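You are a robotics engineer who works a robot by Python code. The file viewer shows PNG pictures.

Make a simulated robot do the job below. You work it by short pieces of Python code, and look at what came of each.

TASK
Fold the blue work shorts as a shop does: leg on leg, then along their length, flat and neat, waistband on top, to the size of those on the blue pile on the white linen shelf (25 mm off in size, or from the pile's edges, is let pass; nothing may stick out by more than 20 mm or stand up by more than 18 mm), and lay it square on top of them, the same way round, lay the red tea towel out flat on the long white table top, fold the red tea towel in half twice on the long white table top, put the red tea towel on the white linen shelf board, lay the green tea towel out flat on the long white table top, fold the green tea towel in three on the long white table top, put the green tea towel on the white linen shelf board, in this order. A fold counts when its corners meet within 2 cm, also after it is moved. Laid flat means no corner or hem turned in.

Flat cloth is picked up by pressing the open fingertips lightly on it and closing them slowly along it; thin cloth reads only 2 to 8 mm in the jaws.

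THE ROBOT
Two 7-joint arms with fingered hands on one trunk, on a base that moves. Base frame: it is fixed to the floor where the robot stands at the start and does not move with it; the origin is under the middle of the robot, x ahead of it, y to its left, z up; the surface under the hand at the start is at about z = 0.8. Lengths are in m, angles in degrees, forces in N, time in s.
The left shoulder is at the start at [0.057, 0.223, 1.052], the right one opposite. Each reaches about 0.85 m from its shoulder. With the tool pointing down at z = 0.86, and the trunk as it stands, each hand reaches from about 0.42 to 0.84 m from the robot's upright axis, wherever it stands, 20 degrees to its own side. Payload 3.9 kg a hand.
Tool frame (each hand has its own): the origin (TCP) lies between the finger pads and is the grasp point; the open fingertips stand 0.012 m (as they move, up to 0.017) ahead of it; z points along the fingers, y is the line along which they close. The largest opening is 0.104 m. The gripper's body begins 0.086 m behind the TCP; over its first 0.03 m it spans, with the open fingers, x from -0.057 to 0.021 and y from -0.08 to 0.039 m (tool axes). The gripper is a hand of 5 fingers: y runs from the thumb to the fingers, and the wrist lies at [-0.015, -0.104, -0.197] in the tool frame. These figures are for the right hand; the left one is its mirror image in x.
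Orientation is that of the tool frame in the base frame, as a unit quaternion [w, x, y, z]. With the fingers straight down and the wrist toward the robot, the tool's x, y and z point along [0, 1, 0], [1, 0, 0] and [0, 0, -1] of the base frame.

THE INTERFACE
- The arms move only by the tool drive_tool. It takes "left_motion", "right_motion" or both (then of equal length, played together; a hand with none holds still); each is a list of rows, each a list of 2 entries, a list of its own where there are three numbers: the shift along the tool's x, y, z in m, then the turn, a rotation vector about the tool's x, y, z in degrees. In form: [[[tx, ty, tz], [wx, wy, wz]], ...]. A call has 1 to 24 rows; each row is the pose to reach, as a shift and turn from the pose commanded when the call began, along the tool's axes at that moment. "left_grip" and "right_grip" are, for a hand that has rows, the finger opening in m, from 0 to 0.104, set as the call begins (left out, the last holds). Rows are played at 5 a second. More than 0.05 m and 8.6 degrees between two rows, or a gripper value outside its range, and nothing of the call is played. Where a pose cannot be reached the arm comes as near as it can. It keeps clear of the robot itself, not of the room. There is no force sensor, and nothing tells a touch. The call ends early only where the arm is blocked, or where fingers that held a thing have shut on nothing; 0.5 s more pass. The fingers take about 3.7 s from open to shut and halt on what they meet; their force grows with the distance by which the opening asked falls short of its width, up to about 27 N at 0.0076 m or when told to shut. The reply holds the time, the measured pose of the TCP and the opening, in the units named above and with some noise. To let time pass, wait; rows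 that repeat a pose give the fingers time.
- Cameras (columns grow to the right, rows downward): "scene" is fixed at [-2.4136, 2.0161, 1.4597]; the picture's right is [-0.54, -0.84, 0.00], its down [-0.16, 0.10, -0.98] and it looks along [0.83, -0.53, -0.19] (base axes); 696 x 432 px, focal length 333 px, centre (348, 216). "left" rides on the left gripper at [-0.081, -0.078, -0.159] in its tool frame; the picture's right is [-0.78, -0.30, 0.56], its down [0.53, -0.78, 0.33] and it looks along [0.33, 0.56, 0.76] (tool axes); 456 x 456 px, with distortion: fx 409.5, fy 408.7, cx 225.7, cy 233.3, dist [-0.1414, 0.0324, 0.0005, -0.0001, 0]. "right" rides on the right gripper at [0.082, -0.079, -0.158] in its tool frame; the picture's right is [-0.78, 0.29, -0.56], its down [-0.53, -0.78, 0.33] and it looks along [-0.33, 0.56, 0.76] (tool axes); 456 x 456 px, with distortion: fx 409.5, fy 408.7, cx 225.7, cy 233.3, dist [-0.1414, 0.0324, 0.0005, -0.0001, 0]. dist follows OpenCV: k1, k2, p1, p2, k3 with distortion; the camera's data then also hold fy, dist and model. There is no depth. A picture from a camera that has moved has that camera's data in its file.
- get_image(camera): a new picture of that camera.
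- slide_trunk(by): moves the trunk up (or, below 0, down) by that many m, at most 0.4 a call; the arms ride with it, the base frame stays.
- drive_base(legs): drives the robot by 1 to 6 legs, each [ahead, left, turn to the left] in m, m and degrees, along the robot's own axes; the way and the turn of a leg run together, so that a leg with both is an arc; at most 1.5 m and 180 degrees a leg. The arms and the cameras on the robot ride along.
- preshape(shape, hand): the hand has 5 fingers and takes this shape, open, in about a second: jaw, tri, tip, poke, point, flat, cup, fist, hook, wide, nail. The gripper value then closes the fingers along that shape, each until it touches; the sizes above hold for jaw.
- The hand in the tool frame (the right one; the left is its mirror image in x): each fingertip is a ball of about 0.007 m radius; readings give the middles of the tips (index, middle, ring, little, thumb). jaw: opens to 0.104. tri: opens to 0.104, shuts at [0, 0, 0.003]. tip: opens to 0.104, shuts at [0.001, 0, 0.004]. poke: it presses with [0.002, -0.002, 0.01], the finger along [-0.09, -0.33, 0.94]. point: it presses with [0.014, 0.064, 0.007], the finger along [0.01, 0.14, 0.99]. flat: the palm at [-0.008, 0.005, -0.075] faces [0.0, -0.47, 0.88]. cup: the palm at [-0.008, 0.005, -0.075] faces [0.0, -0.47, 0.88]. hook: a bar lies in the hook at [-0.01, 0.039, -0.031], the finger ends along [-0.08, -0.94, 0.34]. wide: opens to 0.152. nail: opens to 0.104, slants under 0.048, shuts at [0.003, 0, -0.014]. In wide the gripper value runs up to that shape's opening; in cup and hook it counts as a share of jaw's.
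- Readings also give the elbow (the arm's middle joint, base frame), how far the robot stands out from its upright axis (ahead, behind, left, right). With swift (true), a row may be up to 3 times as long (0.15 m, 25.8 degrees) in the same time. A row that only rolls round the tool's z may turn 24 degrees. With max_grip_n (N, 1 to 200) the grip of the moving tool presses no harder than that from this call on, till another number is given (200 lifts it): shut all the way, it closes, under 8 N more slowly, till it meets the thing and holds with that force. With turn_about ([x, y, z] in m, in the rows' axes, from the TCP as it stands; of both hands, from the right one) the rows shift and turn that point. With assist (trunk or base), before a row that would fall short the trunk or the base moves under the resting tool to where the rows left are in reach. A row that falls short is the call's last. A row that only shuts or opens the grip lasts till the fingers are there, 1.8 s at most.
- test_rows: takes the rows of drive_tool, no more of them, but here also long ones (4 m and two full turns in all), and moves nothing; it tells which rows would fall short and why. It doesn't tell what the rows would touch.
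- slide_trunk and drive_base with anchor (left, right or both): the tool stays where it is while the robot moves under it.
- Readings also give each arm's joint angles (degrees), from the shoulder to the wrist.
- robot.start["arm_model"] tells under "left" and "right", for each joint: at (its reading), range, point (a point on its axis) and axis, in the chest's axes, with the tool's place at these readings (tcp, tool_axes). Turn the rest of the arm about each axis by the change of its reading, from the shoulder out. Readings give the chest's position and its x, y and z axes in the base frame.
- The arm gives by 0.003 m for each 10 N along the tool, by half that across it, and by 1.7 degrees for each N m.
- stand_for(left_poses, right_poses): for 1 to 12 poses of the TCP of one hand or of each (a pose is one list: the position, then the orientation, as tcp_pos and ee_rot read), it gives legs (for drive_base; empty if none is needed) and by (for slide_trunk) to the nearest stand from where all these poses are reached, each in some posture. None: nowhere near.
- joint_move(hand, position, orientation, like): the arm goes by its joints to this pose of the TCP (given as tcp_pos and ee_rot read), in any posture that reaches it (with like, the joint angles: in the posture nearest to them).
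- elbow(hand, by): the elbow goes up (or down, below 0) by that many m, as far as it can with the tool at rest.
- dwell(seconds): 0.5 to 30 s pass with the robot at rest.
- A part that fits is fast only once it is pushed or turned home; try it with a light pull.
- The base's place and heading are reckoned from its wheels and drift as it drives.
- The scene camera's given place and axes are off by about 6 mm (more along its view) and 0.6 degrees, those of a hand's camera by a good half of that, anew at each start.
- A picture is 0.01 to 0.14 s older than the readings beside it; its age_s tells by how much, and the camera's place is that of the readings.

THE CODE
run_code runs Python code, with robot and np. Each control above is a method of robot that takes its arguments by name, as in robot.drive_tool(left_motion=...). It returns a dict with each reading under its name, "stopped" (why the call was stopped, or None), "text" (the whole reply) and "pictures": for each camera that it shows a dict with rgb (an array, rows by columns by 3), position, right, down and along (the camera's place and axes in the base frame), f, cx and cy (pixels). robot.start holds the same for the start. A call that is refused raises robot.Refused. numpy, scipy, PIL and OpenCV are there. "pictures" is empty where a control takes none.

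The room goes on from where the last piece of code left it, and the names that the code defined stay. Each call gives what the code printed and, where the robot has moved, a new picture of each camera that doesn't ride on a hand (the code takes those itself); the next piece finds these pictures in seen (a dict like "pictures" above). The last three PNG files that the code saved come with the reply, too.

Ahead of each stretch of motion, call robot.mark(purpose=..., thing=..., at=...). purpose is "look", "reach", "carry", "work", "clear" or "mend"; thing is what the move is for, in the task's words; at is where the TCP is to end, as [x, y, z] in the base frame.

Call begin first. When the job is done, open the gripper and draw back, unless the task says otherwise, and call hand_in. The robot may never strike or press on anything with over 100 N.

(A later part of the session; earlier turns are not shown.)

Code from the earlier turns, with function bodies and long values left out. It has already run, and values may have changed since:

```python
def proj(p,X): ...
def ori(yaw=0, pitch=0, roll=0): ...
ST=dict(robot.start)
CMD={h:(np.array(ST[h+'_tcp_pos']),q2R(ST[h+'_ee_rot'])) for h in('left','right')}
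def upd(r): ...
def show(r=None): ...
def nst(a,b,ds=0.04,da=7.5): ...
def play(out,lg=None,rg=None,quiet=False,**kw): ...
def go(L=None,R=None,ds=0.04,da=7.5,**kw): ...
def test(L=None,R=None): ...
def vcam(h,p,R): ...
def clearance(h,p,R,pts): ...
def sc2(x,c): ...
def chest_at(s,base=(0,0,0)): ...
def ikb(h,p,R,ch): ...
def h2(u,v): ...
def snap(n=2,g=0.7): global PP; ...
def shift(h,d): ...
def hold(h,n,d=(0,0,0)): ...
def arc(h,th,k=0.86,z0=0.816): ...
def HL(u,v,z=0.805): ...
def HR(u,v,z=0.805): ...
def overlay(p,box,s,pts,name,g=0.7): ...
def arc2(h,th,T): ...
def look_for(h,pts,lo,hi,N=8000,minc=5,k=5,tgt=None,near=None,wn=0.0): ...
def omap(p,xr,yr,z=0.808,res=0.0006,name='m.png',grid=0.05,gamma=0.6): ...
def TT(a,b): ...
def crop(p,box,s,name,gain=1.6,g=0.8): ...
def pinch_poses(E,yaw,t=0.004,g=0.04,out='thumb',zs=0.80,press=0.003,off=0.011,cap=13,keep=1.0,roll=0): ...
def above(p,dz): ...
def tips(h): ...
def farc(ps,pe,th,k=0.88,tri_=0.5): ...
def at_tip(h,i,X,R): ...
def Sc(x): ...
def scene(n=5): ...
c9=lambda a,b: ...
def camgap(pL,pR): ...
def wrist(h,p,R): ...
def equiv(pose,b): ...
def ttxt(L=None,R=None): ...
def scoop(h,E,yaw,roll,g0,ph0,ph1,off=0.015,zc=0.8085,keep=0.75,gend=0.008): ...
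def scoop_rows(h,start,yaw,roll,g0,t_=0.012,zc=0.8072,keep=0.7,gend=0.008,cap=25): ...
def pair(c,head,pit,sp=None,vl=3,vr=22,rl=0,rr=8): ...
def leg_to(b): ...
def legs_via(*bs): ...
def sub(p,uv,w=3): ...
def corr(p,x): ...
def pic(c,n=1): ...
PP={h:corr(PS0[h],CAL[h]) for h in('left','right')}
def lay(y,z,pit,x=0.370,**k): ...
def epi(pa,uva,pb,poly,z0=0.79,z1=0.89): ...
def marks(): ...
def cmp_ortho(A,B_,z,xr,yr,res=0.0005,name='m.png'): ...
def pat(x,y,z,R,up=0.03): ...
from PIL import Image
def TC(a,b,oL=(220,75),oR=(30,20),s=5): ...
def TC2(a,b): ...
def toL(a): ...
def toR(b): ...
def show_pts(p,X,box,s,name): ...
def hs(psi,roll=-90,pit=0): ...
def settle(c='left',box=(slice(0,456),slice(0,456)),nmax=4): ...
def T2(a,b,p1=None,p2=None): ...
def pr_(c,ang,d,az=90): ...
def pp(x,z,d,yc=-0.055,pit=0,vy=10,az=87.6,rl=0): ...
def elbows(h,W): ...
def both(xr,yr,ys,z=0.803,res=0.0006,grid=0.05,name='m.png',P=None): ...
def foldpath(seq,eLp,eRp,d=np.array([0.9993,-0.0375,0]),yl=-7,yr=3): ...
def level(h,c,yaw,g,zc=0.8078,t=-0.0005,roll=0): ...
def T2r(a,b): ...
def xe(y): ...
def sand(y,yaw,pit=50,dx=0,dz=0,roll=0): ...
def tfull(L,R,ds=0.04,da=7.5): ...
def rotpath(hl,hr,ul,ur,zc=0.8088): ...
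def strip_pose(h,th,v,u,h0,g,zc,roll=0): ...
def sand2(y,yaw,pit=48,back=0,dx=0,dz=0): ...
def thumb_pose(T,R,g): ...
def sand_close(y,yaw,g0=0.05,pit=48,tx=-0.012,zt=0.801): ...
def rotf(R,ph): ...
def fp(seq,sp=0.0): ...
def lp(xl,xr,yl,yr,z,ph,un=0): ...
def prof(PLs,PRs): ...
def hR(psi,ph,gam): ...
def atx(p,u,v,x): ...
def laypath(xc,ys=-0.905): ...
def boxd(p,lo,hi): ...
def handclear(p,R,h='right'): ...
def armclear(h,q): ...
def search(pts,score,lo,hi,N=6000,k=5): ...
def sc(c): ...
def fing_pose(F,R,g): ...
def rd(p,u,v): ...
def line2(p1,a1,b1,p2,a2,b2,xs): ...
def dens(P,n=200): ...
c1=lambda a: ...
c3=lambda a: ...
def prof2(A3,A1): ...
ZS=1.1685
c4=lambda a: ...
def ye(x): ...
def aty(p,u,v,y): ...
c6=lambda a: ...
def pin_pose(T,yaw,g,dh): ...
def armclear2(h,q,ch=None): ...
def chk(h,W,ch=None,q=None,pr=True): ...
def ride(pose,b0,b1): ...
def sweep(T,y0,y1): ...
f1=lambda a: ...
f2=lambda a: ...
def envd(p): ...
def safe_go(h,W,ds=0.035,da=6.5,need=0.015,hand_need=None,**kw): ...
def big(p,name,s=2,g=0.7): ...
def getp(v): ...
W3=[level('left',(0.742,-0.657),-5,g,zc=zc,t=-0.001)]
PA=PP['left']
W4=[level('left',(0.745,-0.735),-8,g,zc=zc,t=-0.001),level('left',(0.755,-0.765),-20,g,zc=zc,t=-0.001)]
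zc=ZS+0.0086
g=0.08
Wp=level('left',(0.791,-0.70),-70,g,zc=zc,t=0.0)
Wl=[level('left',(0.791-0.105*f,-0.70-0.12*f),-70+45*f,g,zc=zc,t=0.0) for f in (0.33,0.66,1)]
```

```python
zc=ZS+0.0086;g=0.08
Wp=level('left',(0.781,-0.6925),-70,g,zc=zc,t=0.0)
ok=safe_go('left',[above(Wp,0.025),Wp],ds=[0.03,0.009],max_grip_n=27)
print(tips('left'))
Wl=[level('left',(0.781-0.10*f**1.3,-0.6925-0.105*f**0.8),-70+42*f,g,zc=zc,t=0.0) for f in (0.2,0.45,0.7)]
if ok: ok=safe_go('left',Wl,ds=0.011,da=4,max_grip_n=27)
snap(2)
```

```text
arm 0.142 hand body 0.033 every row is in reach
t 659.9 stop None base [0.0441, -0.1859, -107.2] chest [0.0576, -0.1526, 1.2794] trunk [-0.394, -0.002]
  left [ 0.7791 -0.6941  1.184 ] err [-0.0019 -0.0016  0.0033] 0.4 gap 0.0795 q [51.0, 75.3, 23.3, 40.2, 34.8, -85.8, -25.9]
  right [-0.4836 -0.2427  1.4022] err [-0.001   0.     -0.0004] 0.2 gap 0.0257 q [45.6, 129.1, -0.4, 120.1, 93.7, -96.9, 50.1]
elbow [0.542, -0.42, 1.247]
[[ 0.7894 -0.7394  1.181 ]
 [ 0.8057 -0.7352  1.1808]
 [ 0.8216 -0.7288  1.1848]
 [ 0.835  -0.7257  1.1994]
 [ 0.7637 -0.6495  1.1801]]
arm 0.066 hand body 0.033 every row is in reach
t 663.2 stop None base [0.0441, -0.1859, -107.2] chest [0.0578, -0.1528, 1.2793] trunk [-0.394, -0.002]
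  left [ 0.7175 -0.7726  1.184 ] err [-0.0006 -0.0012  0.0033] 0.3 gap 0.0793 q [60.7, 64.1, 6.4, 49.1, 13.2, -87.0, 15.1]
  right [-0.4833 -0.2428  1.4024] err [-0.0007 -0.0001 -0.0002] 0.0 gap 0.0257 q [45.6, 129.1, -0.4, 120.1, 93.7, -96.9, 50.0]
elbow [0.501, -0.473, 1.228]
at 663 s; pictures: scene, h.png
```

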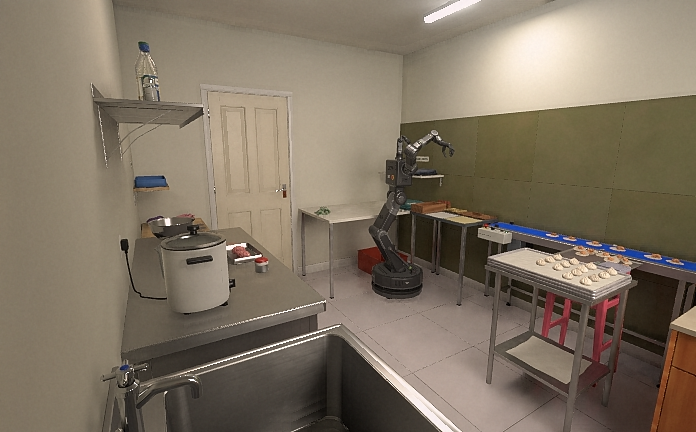

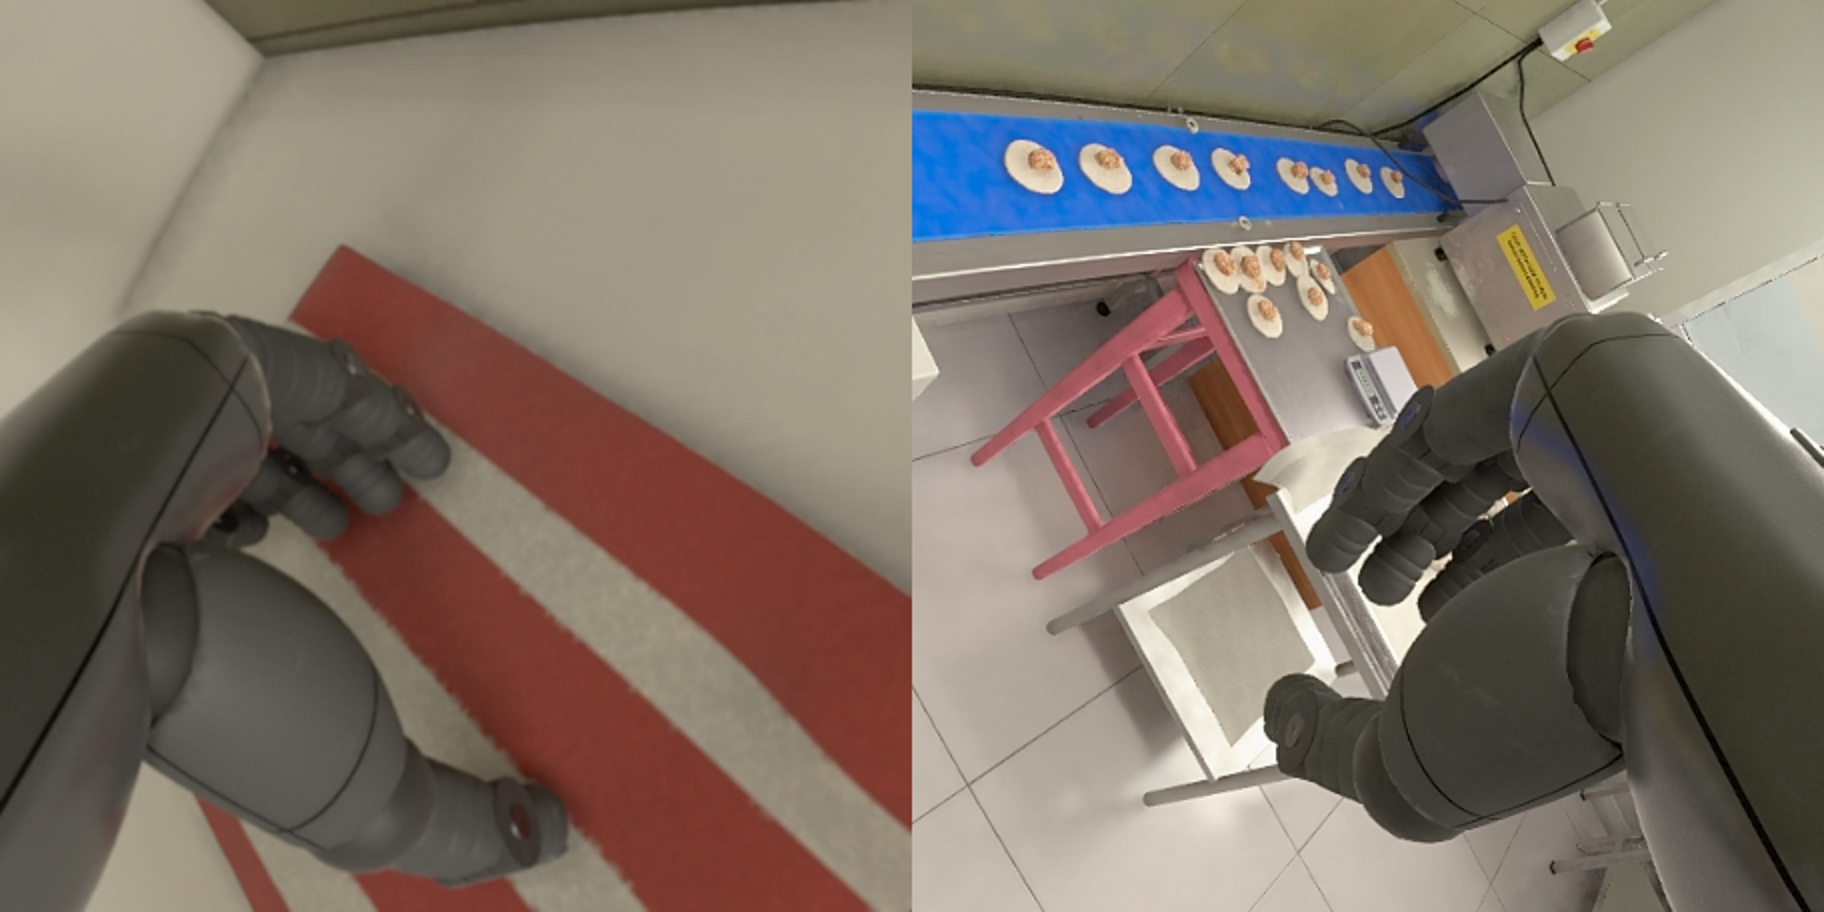

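```python
r=robot.elbow(hand='left',by=0.13);upd(r);show();print(ST['left_elbow']);print(r['text'][:300])
W=[level('left',(0.683,-0.80),-28,g,zc=zc,t=0.0)]
chk('left',W+[level('left',(0.683,-0.82),-28,g,zc=zc,t=0.0),level('left',(0.683,-0.84),-28,g,zc=zc,t=0.0)])
print(tfull([level('left',(0.683,-0.84),-28,g,zc=zc,t=0.0)],None,ds=0.008))
for uv in [(343,245),(640,425),(905,590)]: print(HL(*uv,1.175))
for uv in [(265,58),(600,25),(880,2)]: print('rear',HL(*uv,1.169))
```

```text
t 665.7 stop None base [0.0441, -0.1859, -107.2] chest [0.0563, -0.1526, 1.2788] trunk [-0.394, -0.002]
  left [ 0.7151 -0.7736  1.1841] err [-0.003  -0.0022  0.0034] 0.2 gap 0.0772 q [107.6, 34.1, 89.0, 48.7, -94.8, -56.9, -19.8]
  right [-0.4847 -0.2421  1.4019] err [-0.0021  0.0006 -0.0007] 0.1 gap 0.0257 q [45.7, 129.1, -0.4, 120.0, 93.8, -97.0, 49.9]
[0.376, -0.555, 1.358]
clock: 665.7
left_tcp_pos: [0.7151, -0.7736, 1.1841]
left_ee_rot: [0.007, 0.908, 0.419, 0.002]
left_finger_gap: 0.0772
left_shape: jaw
left_fingertips: [[-0.0061, 0.0409, 0.0042], [0.0098, 0.0445, 0.004], [0.0281, 0.0406, -0.0001], [0.0424, 0.0413, -0.0114], [0.0006, -0.045, 0.0039]]
left_joint angl
[ 0.683 -0.8    1.181] [ 102.   29.   85.   46. -100.  -59.    3.] 0.0 elbow [ 0.346 -0.566  1.34 ] arm 0.064 hand -0.003
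[ 0.683 -0.82   1.181] [ 101.   33.   83.   36. -102.  -61.   11.] 0.0 elbow [ 0.367 -0.56   1.333] arm 0.059 hand -0.003
[ 0.683 -0.84   1.181] [ 101.   41.   81.   18. -104.  -63.   22.] 0.0 elbow [ 0.409 -0.543  1.328] arm 0.055 hand -0.003
every row is in reach
[ 0.828  -0.8701  1.175 ]
[ 0.6938 -0.8305  1.175 ]
[ 0.6282 -0.8116  1.175 ]
rear [ 0.9652 -0.9746  1.169 ]
rear [ 0.7654 -0.9636  1.169 ]
rear [ 0.6758 -0.9625  1.169 ]
at 666 s; pictures: scene
```

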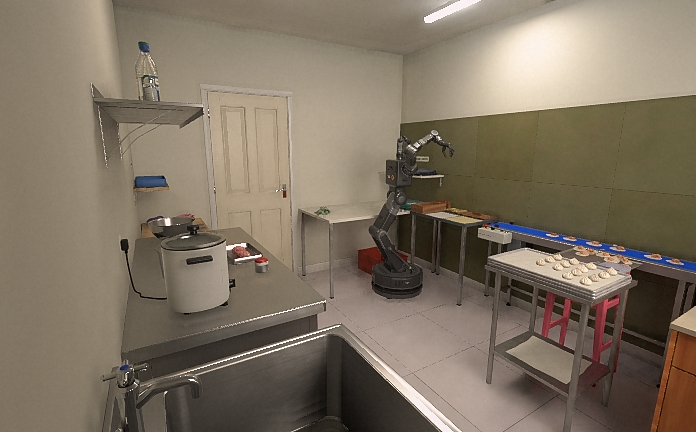

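```python
ok=safe_go('left',[level('left',(0.688,-0.805),-28,g,zc=zc,t=0.0)],ds=0.011,da=4,max_grip_n=27,need=0.03)
if ok and ST['left_elbow'][2]>1.31:
    ok=safe_go('left',[level('left',(0.683,-0.836),-27,g,zc=zc,t=0.0)],ds=0.011,da=4,max_grip_n=27,need=0.03)
snap(2)
```

```text
arm 0.064 hand body 0.033 every row is in reach
t 667.3 stop None base [0.0442, -0.1859, -107.2] chest [0.0567, -0.1527, 1.2788] trunk [-0.394, -0.002]
  left [ 0.6866 -0.8055  1.1837] err [-0.0014 -0.0005  0.003 ] 0.2 gap 0.0783 q [101.6, 30.8, 83.5, 43.1, -99.6, -59.8, 4.9]
  right [-0.4844 -0.2422  1.402 ] err [-0.0018  0.0005 -0.0006] 0.1 gap 0.0257 q [45.7, 129.1, -0.4, 120.0, 93.8, -97.0, 49.9]
elbow [0.356, -0.567, 1.336]
arm 0.058 hand body 0.033 every row is in reach
t 668.2 stop None base [0.0441, -0.1859, -107.2] chest [0.0569, -0.1523, 1.2788] trunk [-0.394, -0.002]
  left [ 0.6812 -0.8359  1.1837] err [-0.0018  0.0001  0.003 ] 0.4 gap 0.0777 q [100.9, 37.6, 79.7, 24.7, -102.1, -63.3, 18.8]
  right [-0.4841 -0.2418  1.4022] err [-0.0015  0.0009 -0.0004] 0.2 gap 0.0257 q [45.7, 129.1, -0.4, 120.0, 93.8, -97.0, 49.9]
elbow [0.392, -0.554, 1.33]
at 668 s; pictures: scene, h.png
```

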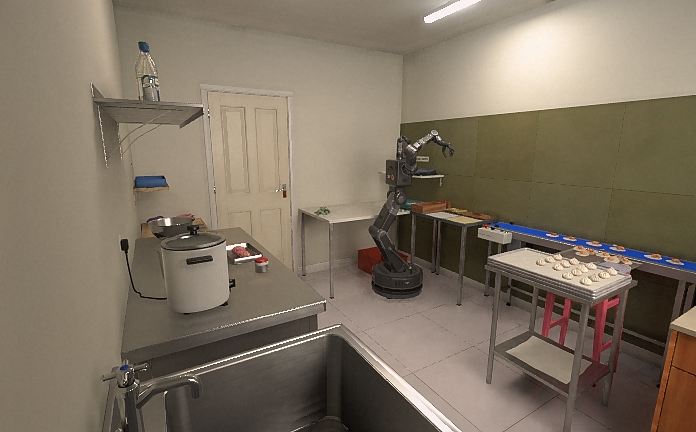

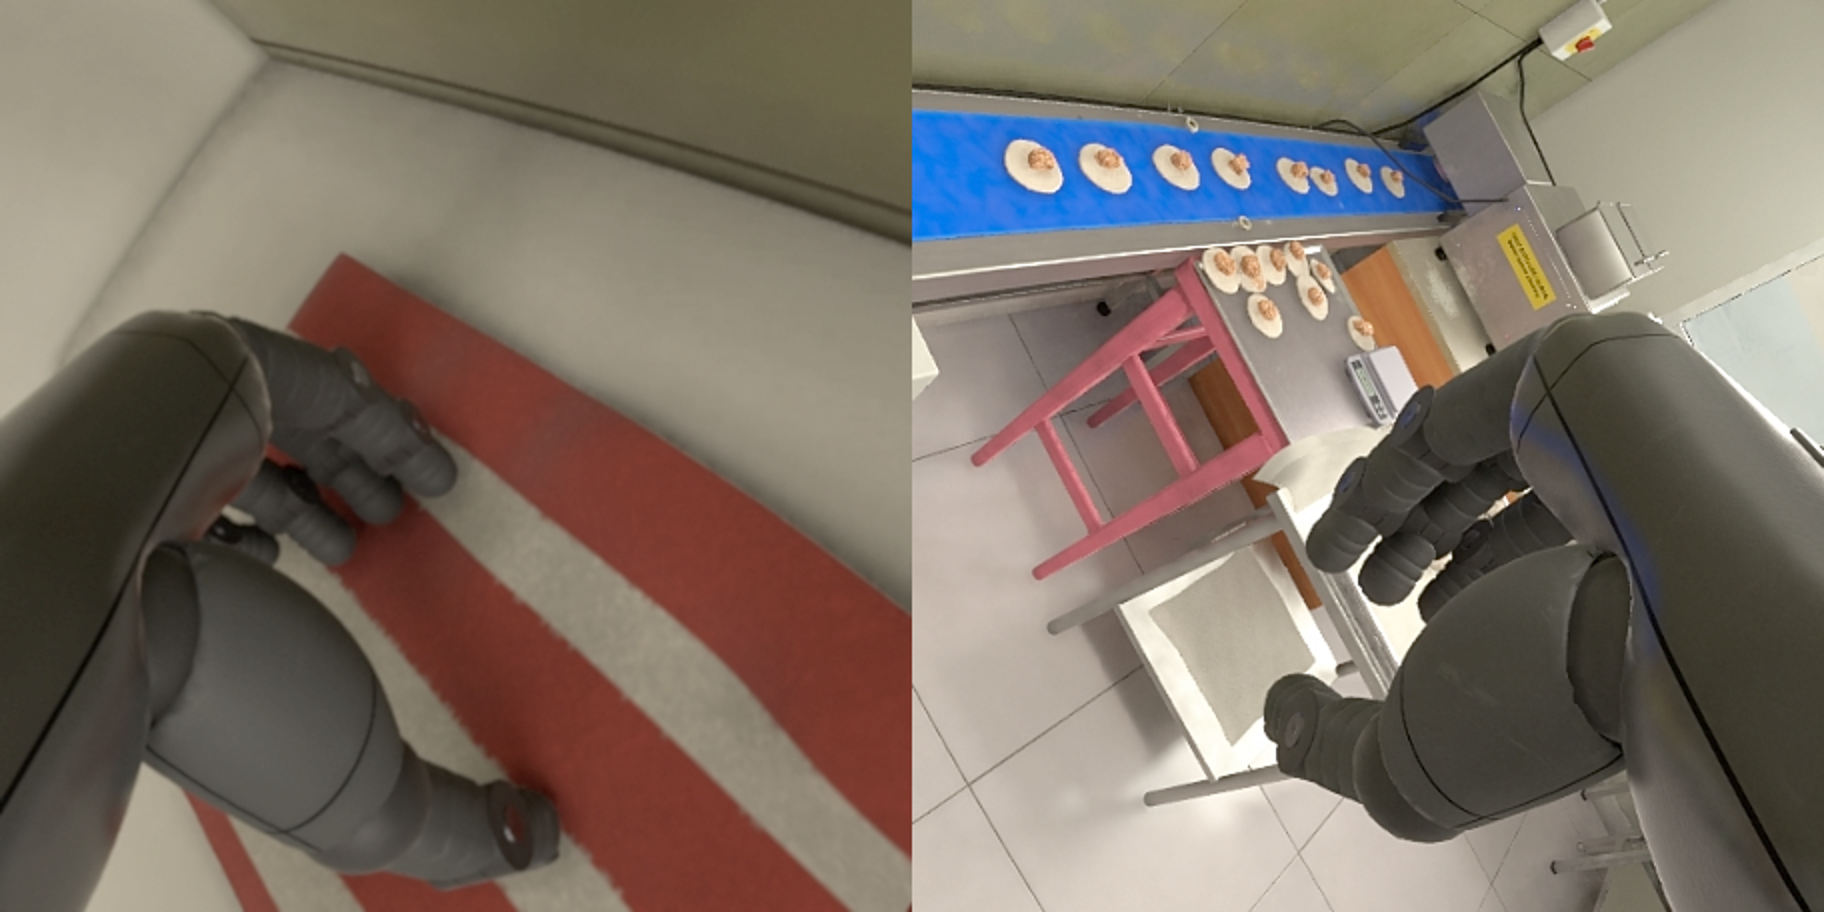

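```python
for uv in [(343,255),(640,440),(905,612)]: print(HL(*uv,1.175))
W=[above(CMD['left'],0.03),(np.array([0.675,-0.715,1.275]),ori(-65,12,0))]
chk('left',W)
ok=safe_go('left',W,ds=[0.015,0.03],da=6,lg=None,need=0.03)
snap(4)
omap(PP['left'],(0.50,0.88),(-0.98,-0.62),z=1.174,res=0.0004,name='m.png',grid=0.02)
```

```text
[ 0.8071 -0.9018  1.175 ]
[ 0.6688 -0.8942  1.175 ]
[ 0.6009 -0.8904  1.175 ]
[ 0.683 -0.836  1.211] [ 106.   45.   76.    9. -105.  -68.   27.] 0.0 elbow [ 0.431 -0.526  1.345] arm 0.078 hand 0.027
[ 0.675 -0.715  1.275] [128.  60.  -1.   4. -13. -83. -26.] 0.0501 elbow [ 0.495 -0.451  1.397] arm 0.18 hand 0.086
arm 0.067 hand body 0.048 every row is in reach
t 671.3 stop None base [0.0441, -0.1859, -107.2] chest [0.0576, -0.1539, 1.2793] trunk [-0.394, -0.002]
  left [ 0.6744 -0.717   1.2744] err [-0.0006 -0.002  -0.0006] 0.4 gap 0.0825 q [129.5, 23.0, 89.7, 77.4, -82.7, -60.5, -71.5]
  right [-0.4833 -0.2435  1.4024] err [-0.0007 -0.0008 -0.0002] 0.0 gap 0.0257 q [45.7, 129.1, -0.5, 120.1, 93.8, -97.0, 50.0]
elbow [0.331, -0.519, 1.467]
at 671 s; pictures: scene, h.png, m.png
```

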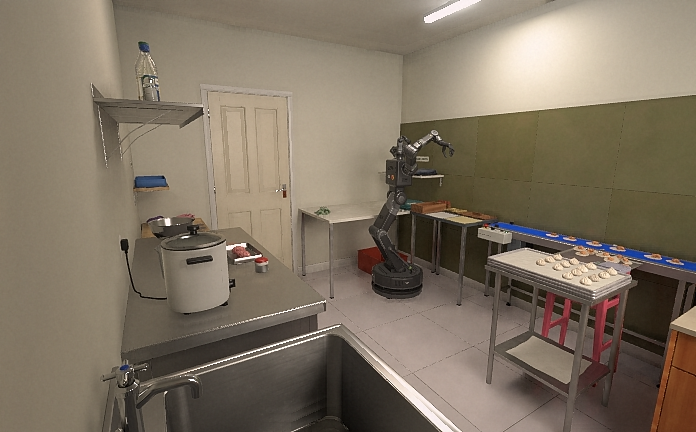

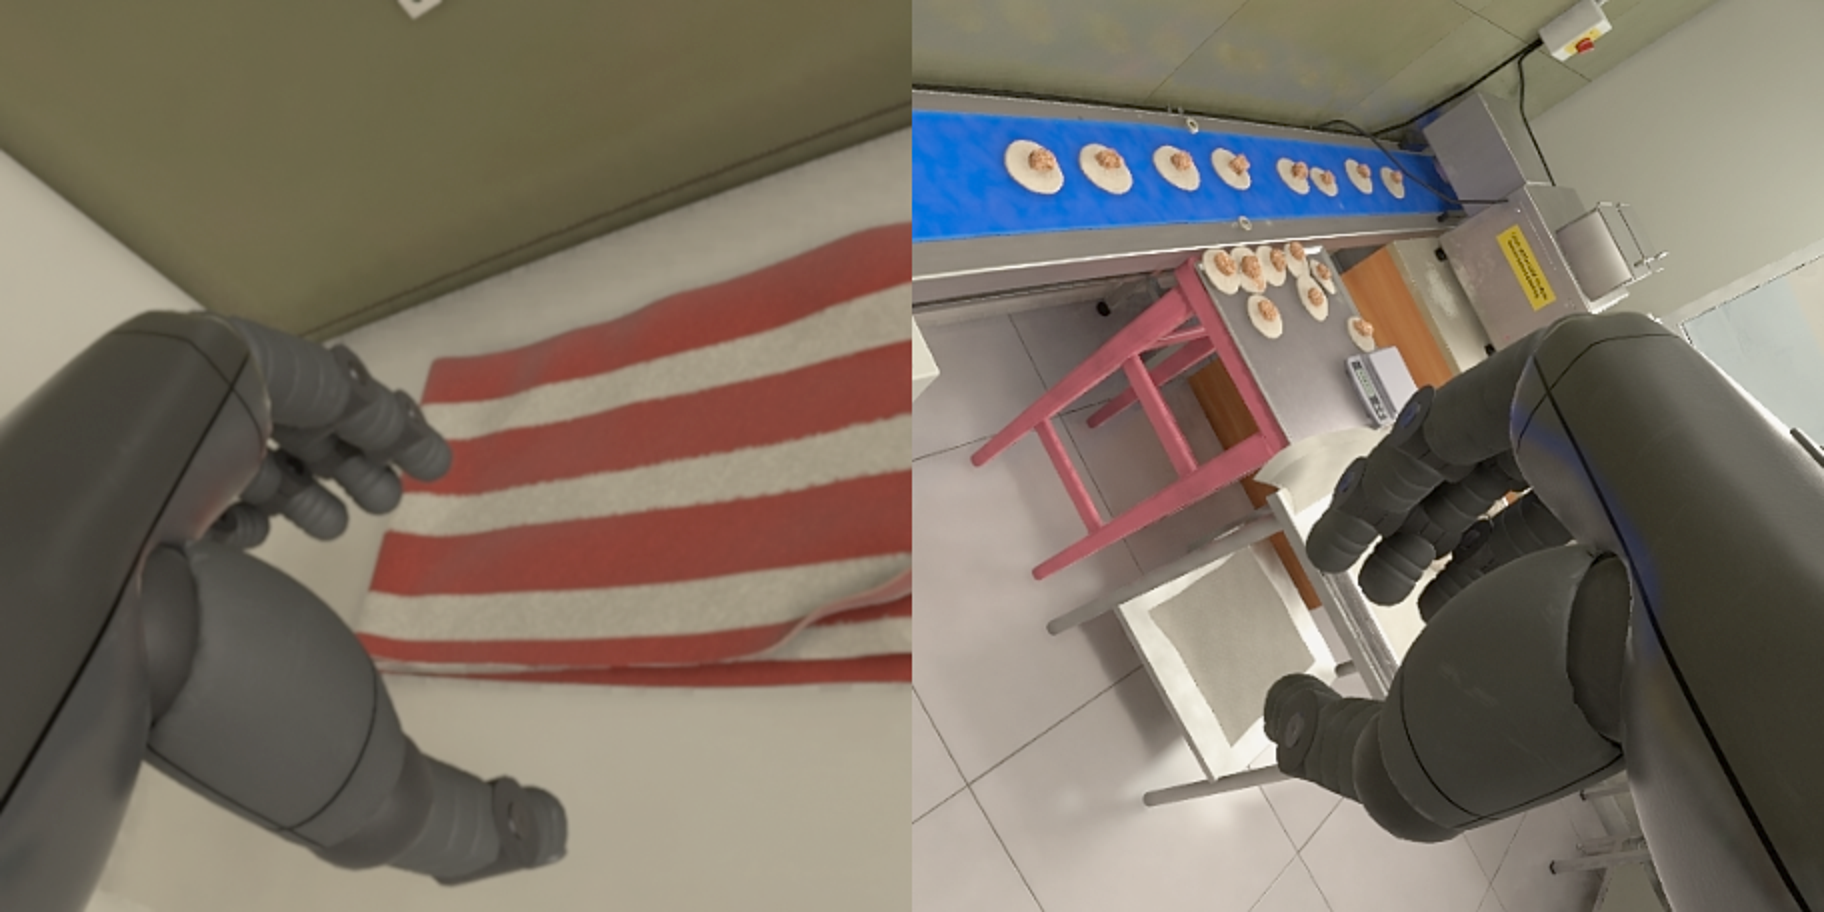

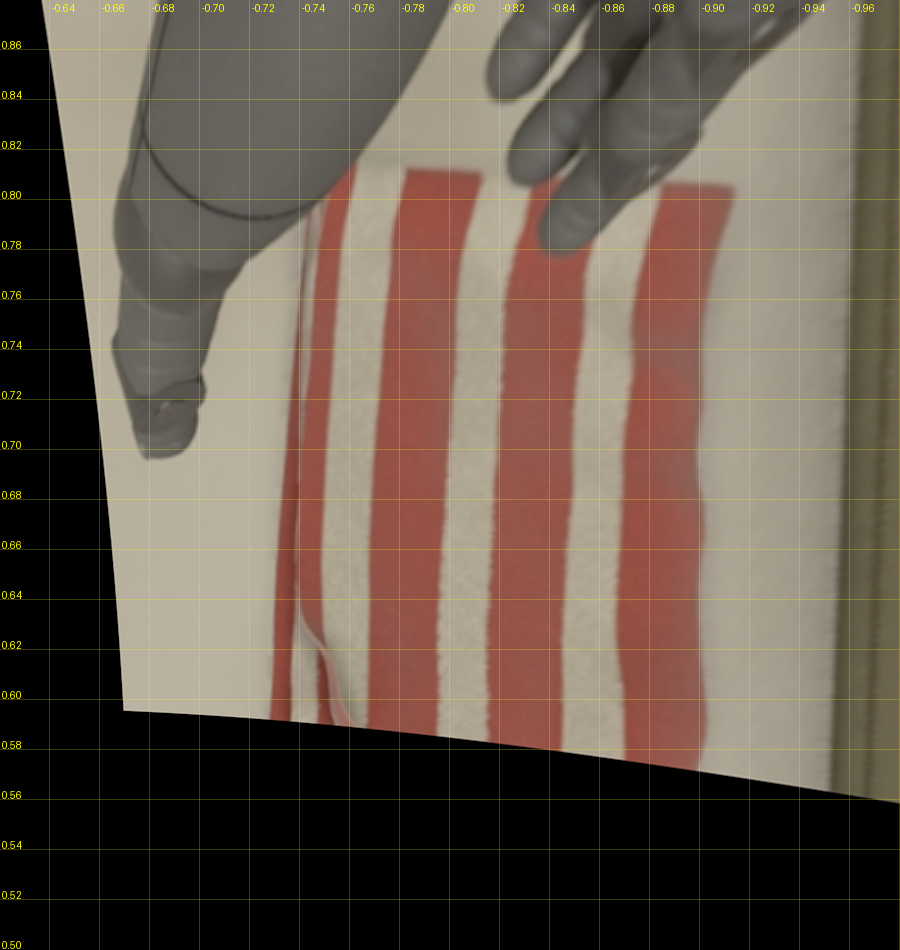

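```python
PW1=PP['left']
W=[(np.array([0.625,-0.675,1.265]),ori(-92,15,0))]
c=vcam('left',*W[0]);print(proj(c,np.array([[0.585,-0.74,1.175],[0.585,-0.89,1.175],[0.66,-0.73,1.175]]))*2)
chk('left',W)
ok=safe_go('left',W,ds=0.03,da=6,need=0.03)
snap(5);PW2=PP['left']
omap(PP['left'],(0.50,0.72),(-0.94,-0.68),z=1.174,res=0.00025,name='m.png',grid=0.02)
```

```text
[[671.5081893  517.27674039]
 [556.95662083 304.02975746]
 [507.22318512 646.66335814]]
[ 0.625 -0.675  1.265] [ 140.   25.   92.   85.  -85.  -77. -101.] 0.0 elbow [ 0.354 -0.48   1.5  ] arm 0.208 hand 0.07
arm 0.189 hand body 0.101 every row is in reach
t 672.8 stop None base [0.0441, -0.1859, -107.2] chest [0.0578, -0.1534, 1.2788] trunk [-0.394, -0.002]
  left [ 0.6244 -0.6765  1.2648] err [-0.0006 -0.0015 -0.0002] 0.4 gap 0.0828 q [139.4, 25.0, 91.8, 84.8, -84.6, -77.5, -101.1]
  right [-0.4831 -0.2429  1.4025] err [-0.0005 -0.0002 -0.0001] 0.0 gap 0.0257 q [45.7, 129.1, -0.4, 120.0, 93.8, -97.0, 49.9]
elbow [0.352, -0.485, 1.498]
at 673 s; pictures: scene, h.png, m.png
```

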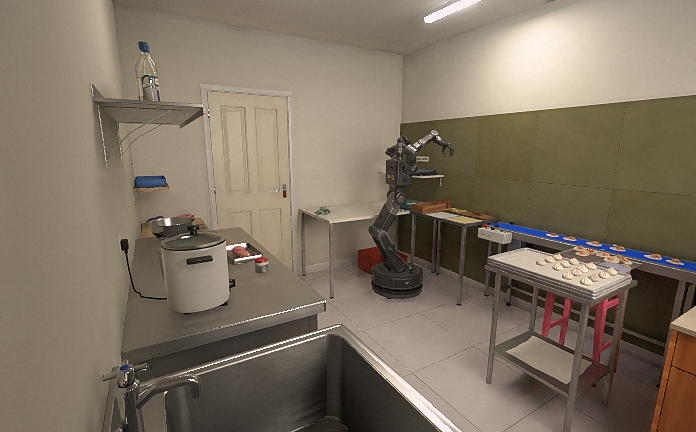

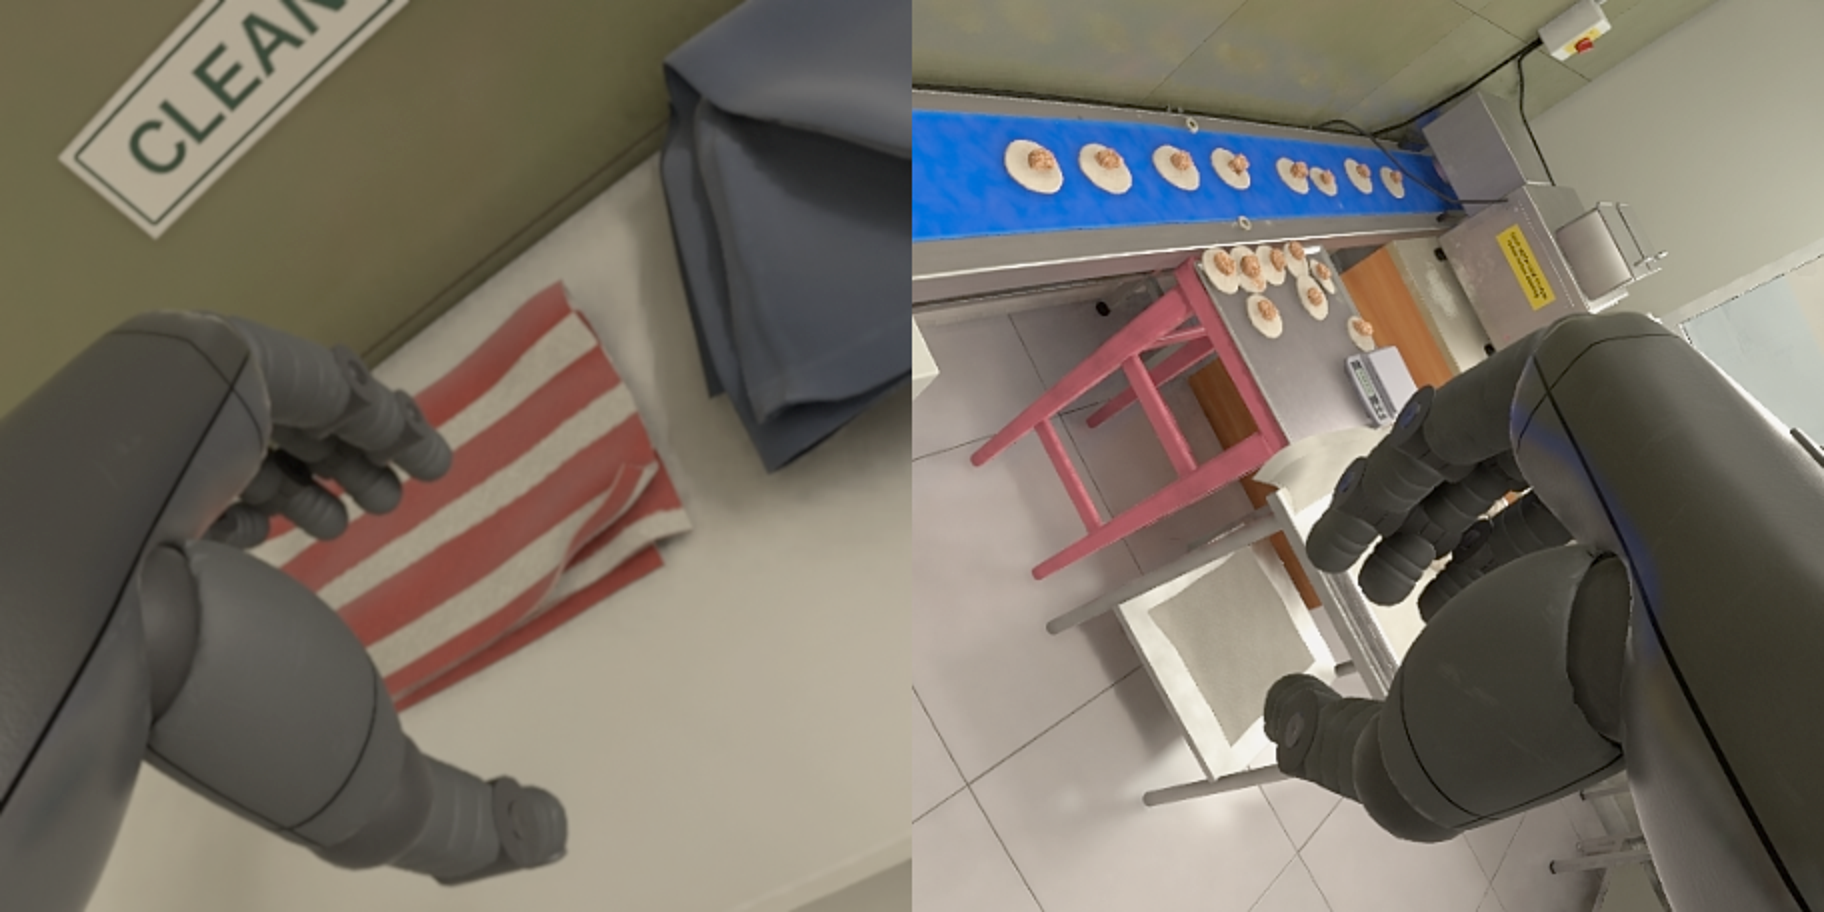

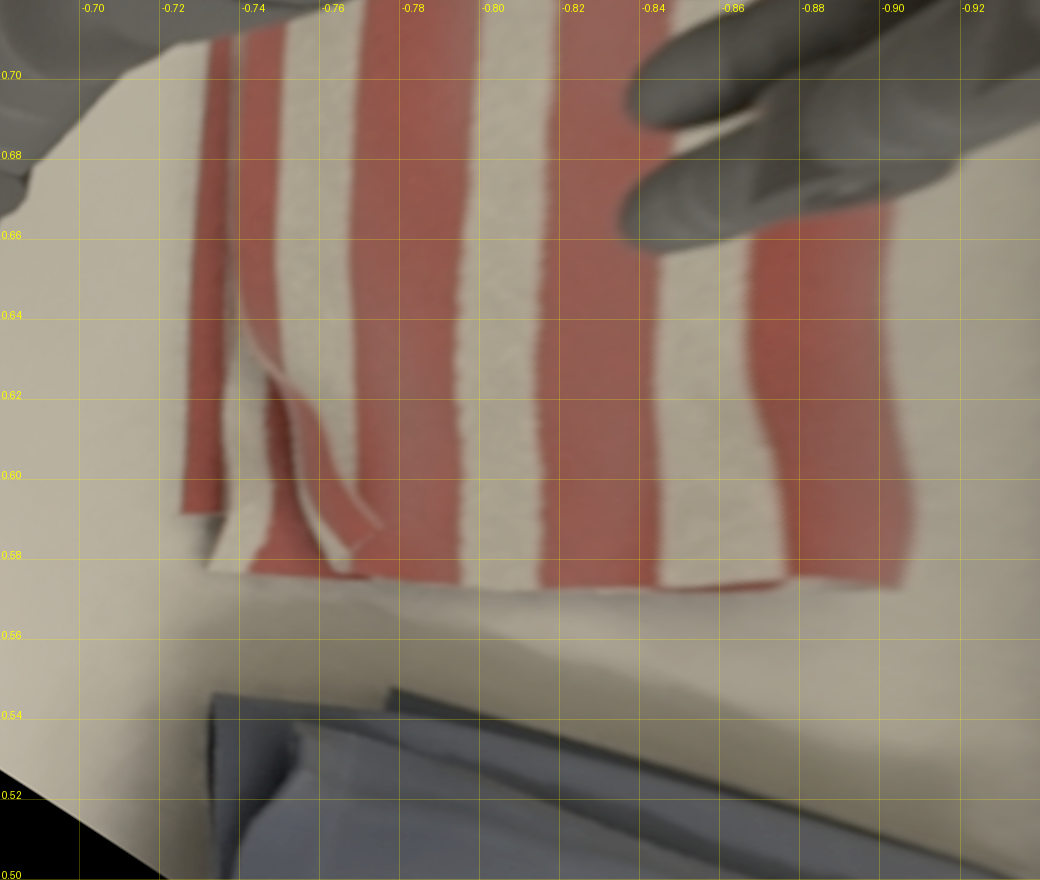

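```python
p=pic('left',10);PW2=p
crop(p,(230,190,370,330),8,'a.png',gain=1.6)
crop(PW1,(300,250,456,370),8,'b.png',gain=1.6)
print(np.round(p['position'],3))
```

```text
[ 0.546 -0.556  1.394]
at 673 s; pictures: a.png, b.png
```

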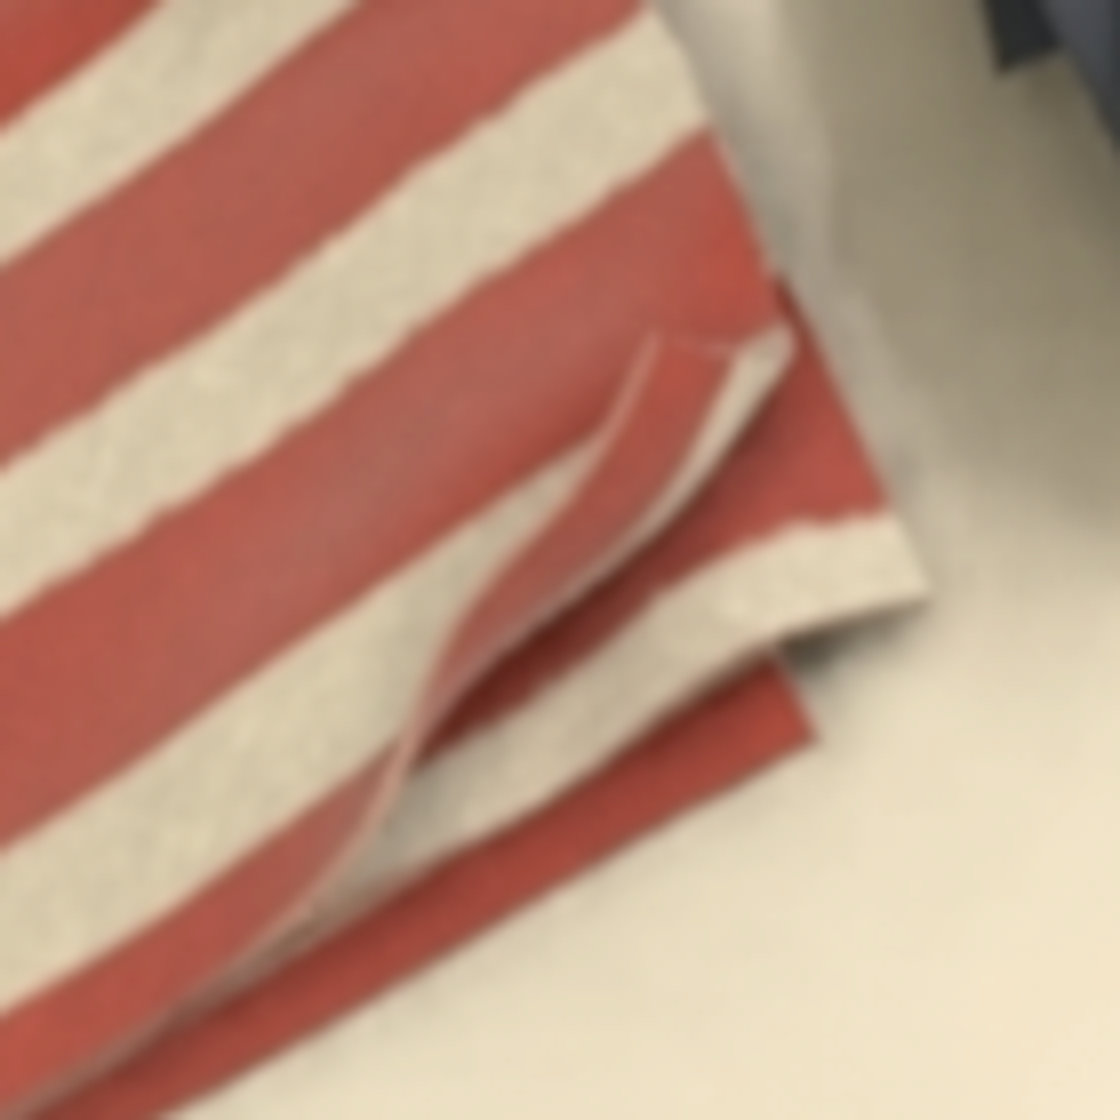

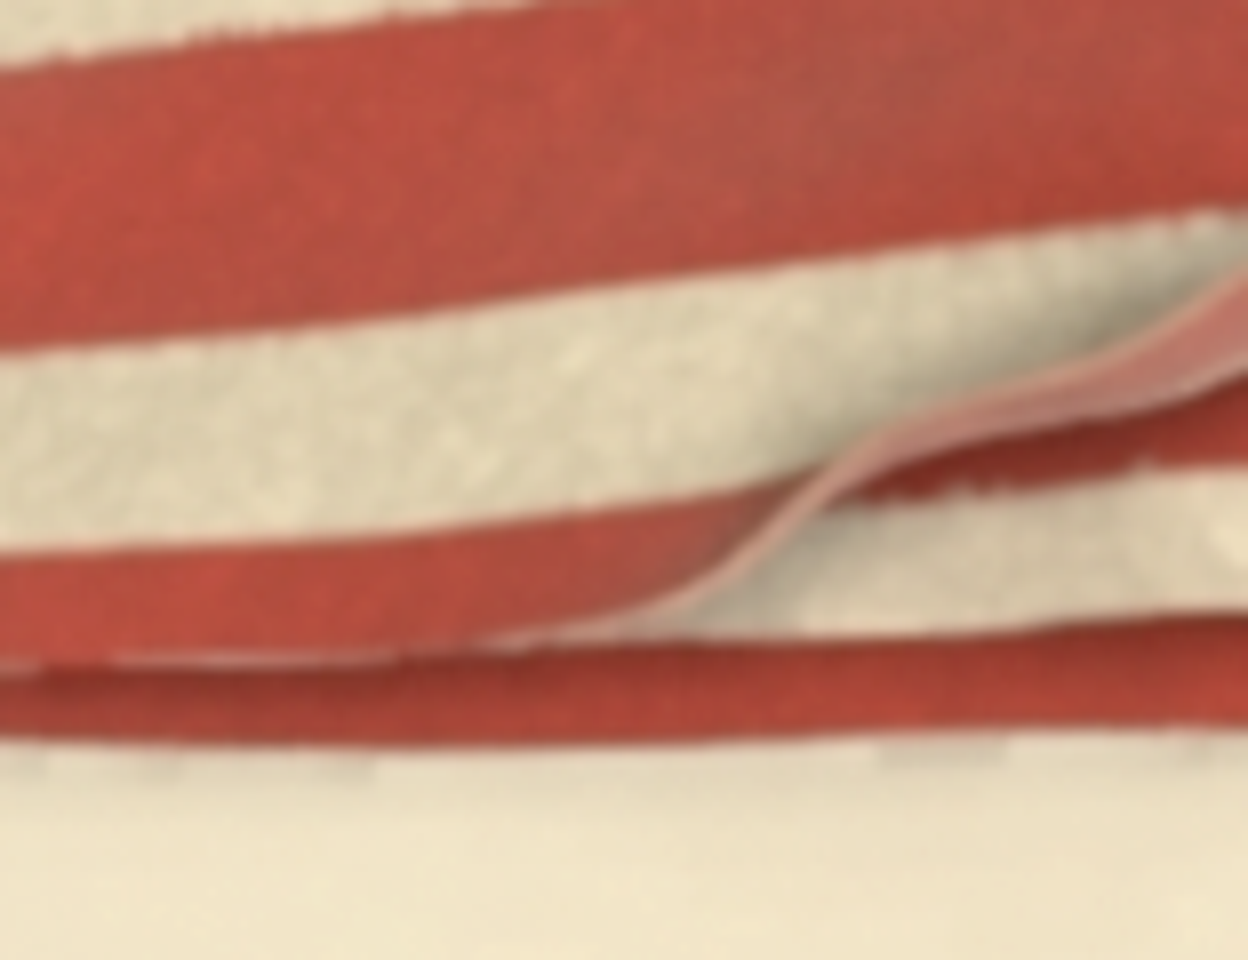

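```python
robot.mark(purpose='mend',thing='red tea towel',at=[0.637,-0.758,1.181])
g=0.08;yw=-25
W=[pin_pose((0.596,-0.795,1.225),yw,g,0.014),pin_pose((0.594,-0.795,1.188),yw,g,0.014),pin_pose((0.593,-0.760,1.186),yw,g,0.012),pin_pose((0.593,-0.738,1.183),yw,g,0.010)]
chk('left',W)
ok=safe_go('left',W,ds=[0.03,0.012,0.008,0.006],da=7,lg=0.08,need=0.03,max_grip_n=27)
snap(3);print(tips('left'))
```

```text
[ 0.639 -0.815  1.236] [ 104.   17.   82.   58. -105.  -54.    7.] 0.0 elbow [ 0.281 -0.574  1.357] arm 0.078 hand 0.046
[ 0.637 -0.815  1.199] [ 101.   15.   85.   61. -103.  -51.    6.] 0.0 elbow [ 0.268 -0.579  1.341] arm 0.062 hand 0.011
[ 0.636 -0.78   1.196] [ 103.   12.   87.   71. -100.  -49.   -3.] 0.0 elbow [ 0.252 -0.576  1.352] arm 0.073 hand 0.009
[ 0.636 -0.758  1.192] [104.  11.  88.  77. -99. -49.  -8.] 0.0 elbow [ 0.247 -0.575  1.357] arm 0.077 hand 0.005
arm 0.057 hand body 0.013 every row is in reach
t 677.9 stop None base [0.0441, -0.1859, -107.2] chest [0.057, -0.1543, 1.2787] trunk [-0.394, -0.002]
  left [ 0.6344 -0.7603  1.1912] err [-0.0015 -0.0023 -0.0003] 0.3 gap 0.0825 q [104.9, 11.1, 88.8, 76.7, -99.0, -48.1, -8.3]
  right [-0.484  -0.2439  1.4021] err [-0.0014 -0.0012 -0.0005] 0.0 gap 0.0257 q [45.7, 129.1, -0.4, 120.0, 93.8, -97.0, 49.9]
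elbow [0.246, -0.576, 1.361]
[[ 0.6747 -0.7854  1.1919]
 [ 0.6813 -0.7708  1.1929]
 [ 0.6892 -0.7551  1.1951]
 [ 0.6938 -0.7428  1.2108]
 [ 0.5922 -0.7403  1.1823]]
at 678 s; pictures: scene, h.png
```

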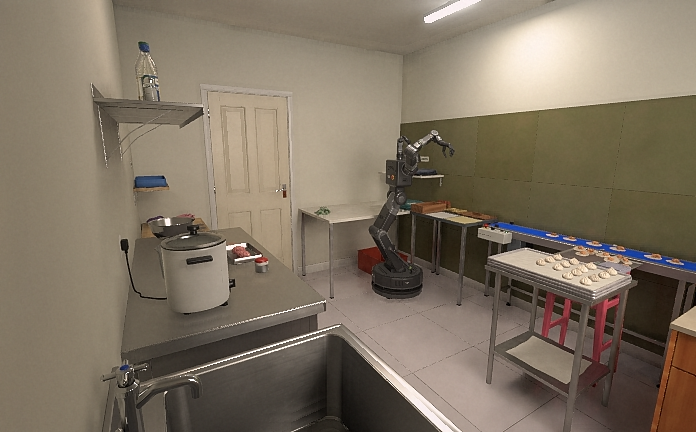

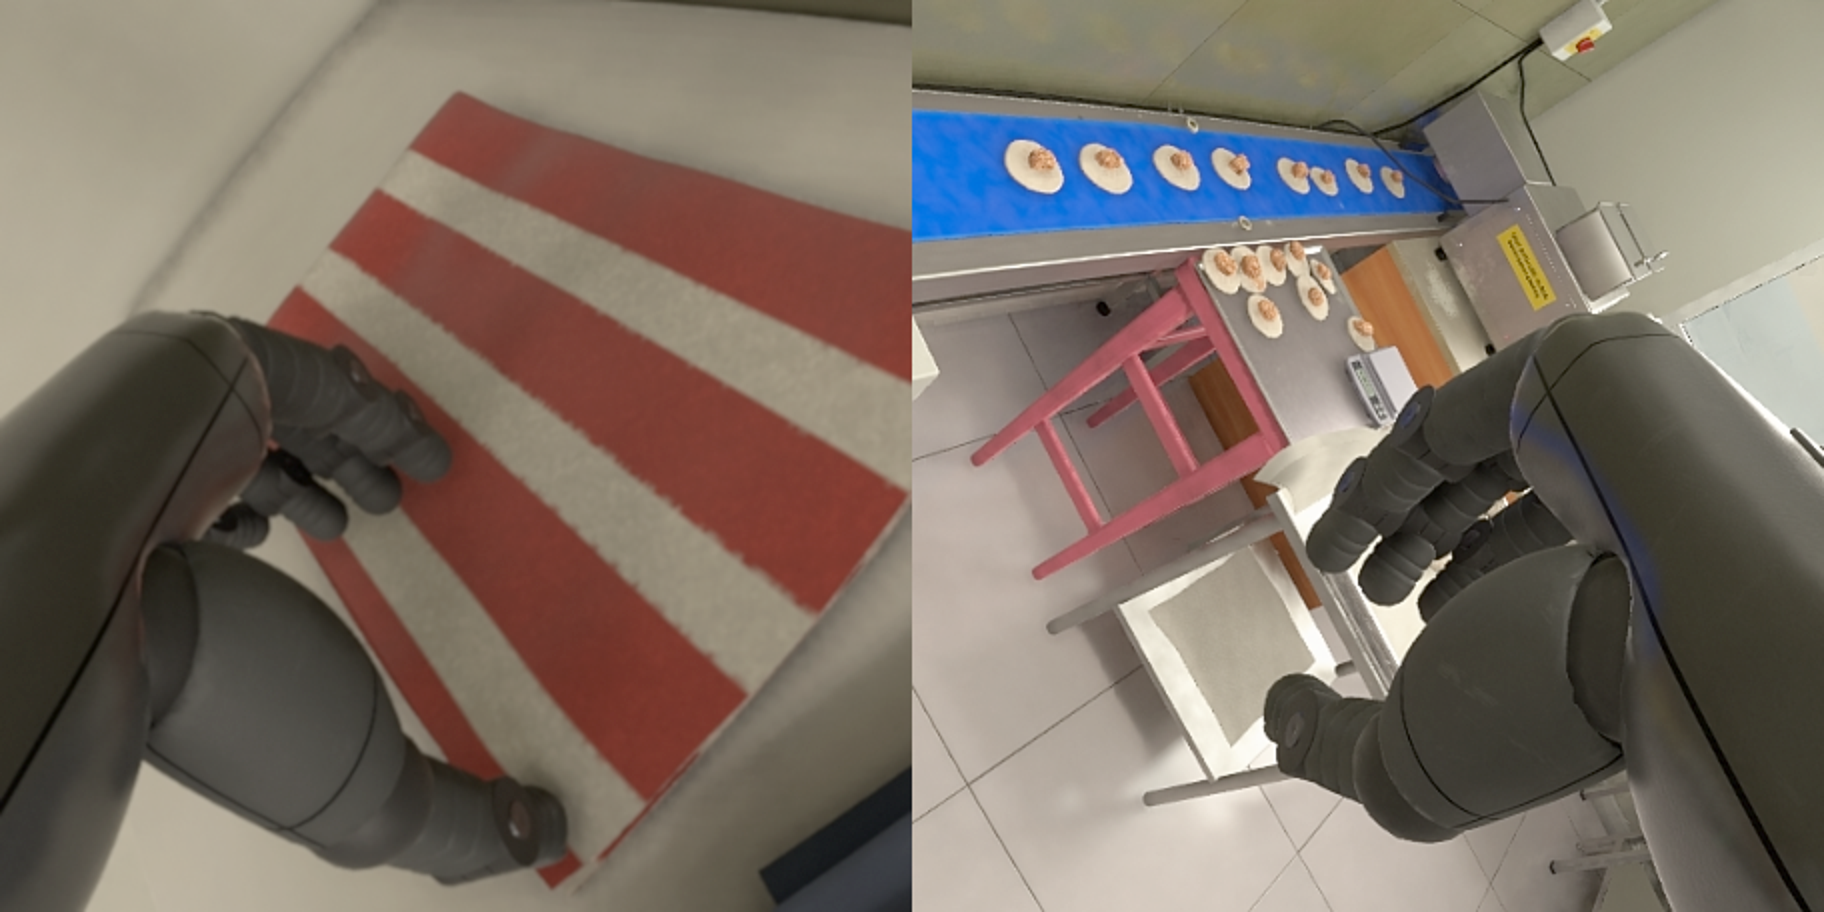

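```python
zc=ZS+0.0086
hd=np.array([np.cos(np.radians(yw)),np.sin(np.radians(yw))])
c0=np.array([0.594,-0.740])+hd*0.048
P0=level('left',c0,yw,0.08,zc=zc,t=0.0);P1=level('left',c0+[0.016,-0.048],yw,0.08,zc=zc,t=0.0)
robot.mark(purpose='carry',thing='red tea towel',at=P1[0].round(3).tolist())
ok=safe_go('left',[P0,P0,P1],ds=[0.005,0.01,0.007],da=4,need=0.03,max_grip_n=27)
snap(2);PW3=PP['left']
for uv in [(460,95),(905,235)]: print(HL(*uv,1.175))
```

```text
arm 0.063 hand body 0.014 every row is in reach
t 680.8 stop None base [0.0441, -0.1859, -107.2] chest [0.0562, -0.1529, 1.2787] trunk [-0.394, -0.002]
  left [ 0.6512 -0.8082  1.184 ] err [-0.0023  0.0001  0.0033] 0.3 gap 0.0795 q [102.3, 23.8, 86.0, 50.4, -104.6, -59.1, 8.5]
  right [-0.4848 -0.2424  1.4018] err [-0.0022  0.0003 -0.0008] 0.1 gap 0.0257 q [45.7, 129.1, -0.4, 120.0, 93.8, -97.0, 49.9]
elbow [0.317, -0.575, 1.343]
[ 0.7789 -0.937   1.175 ]
[ 0.6168 -0.9358  1.175 ]
at 681 s; pictures: scene, h.png
```

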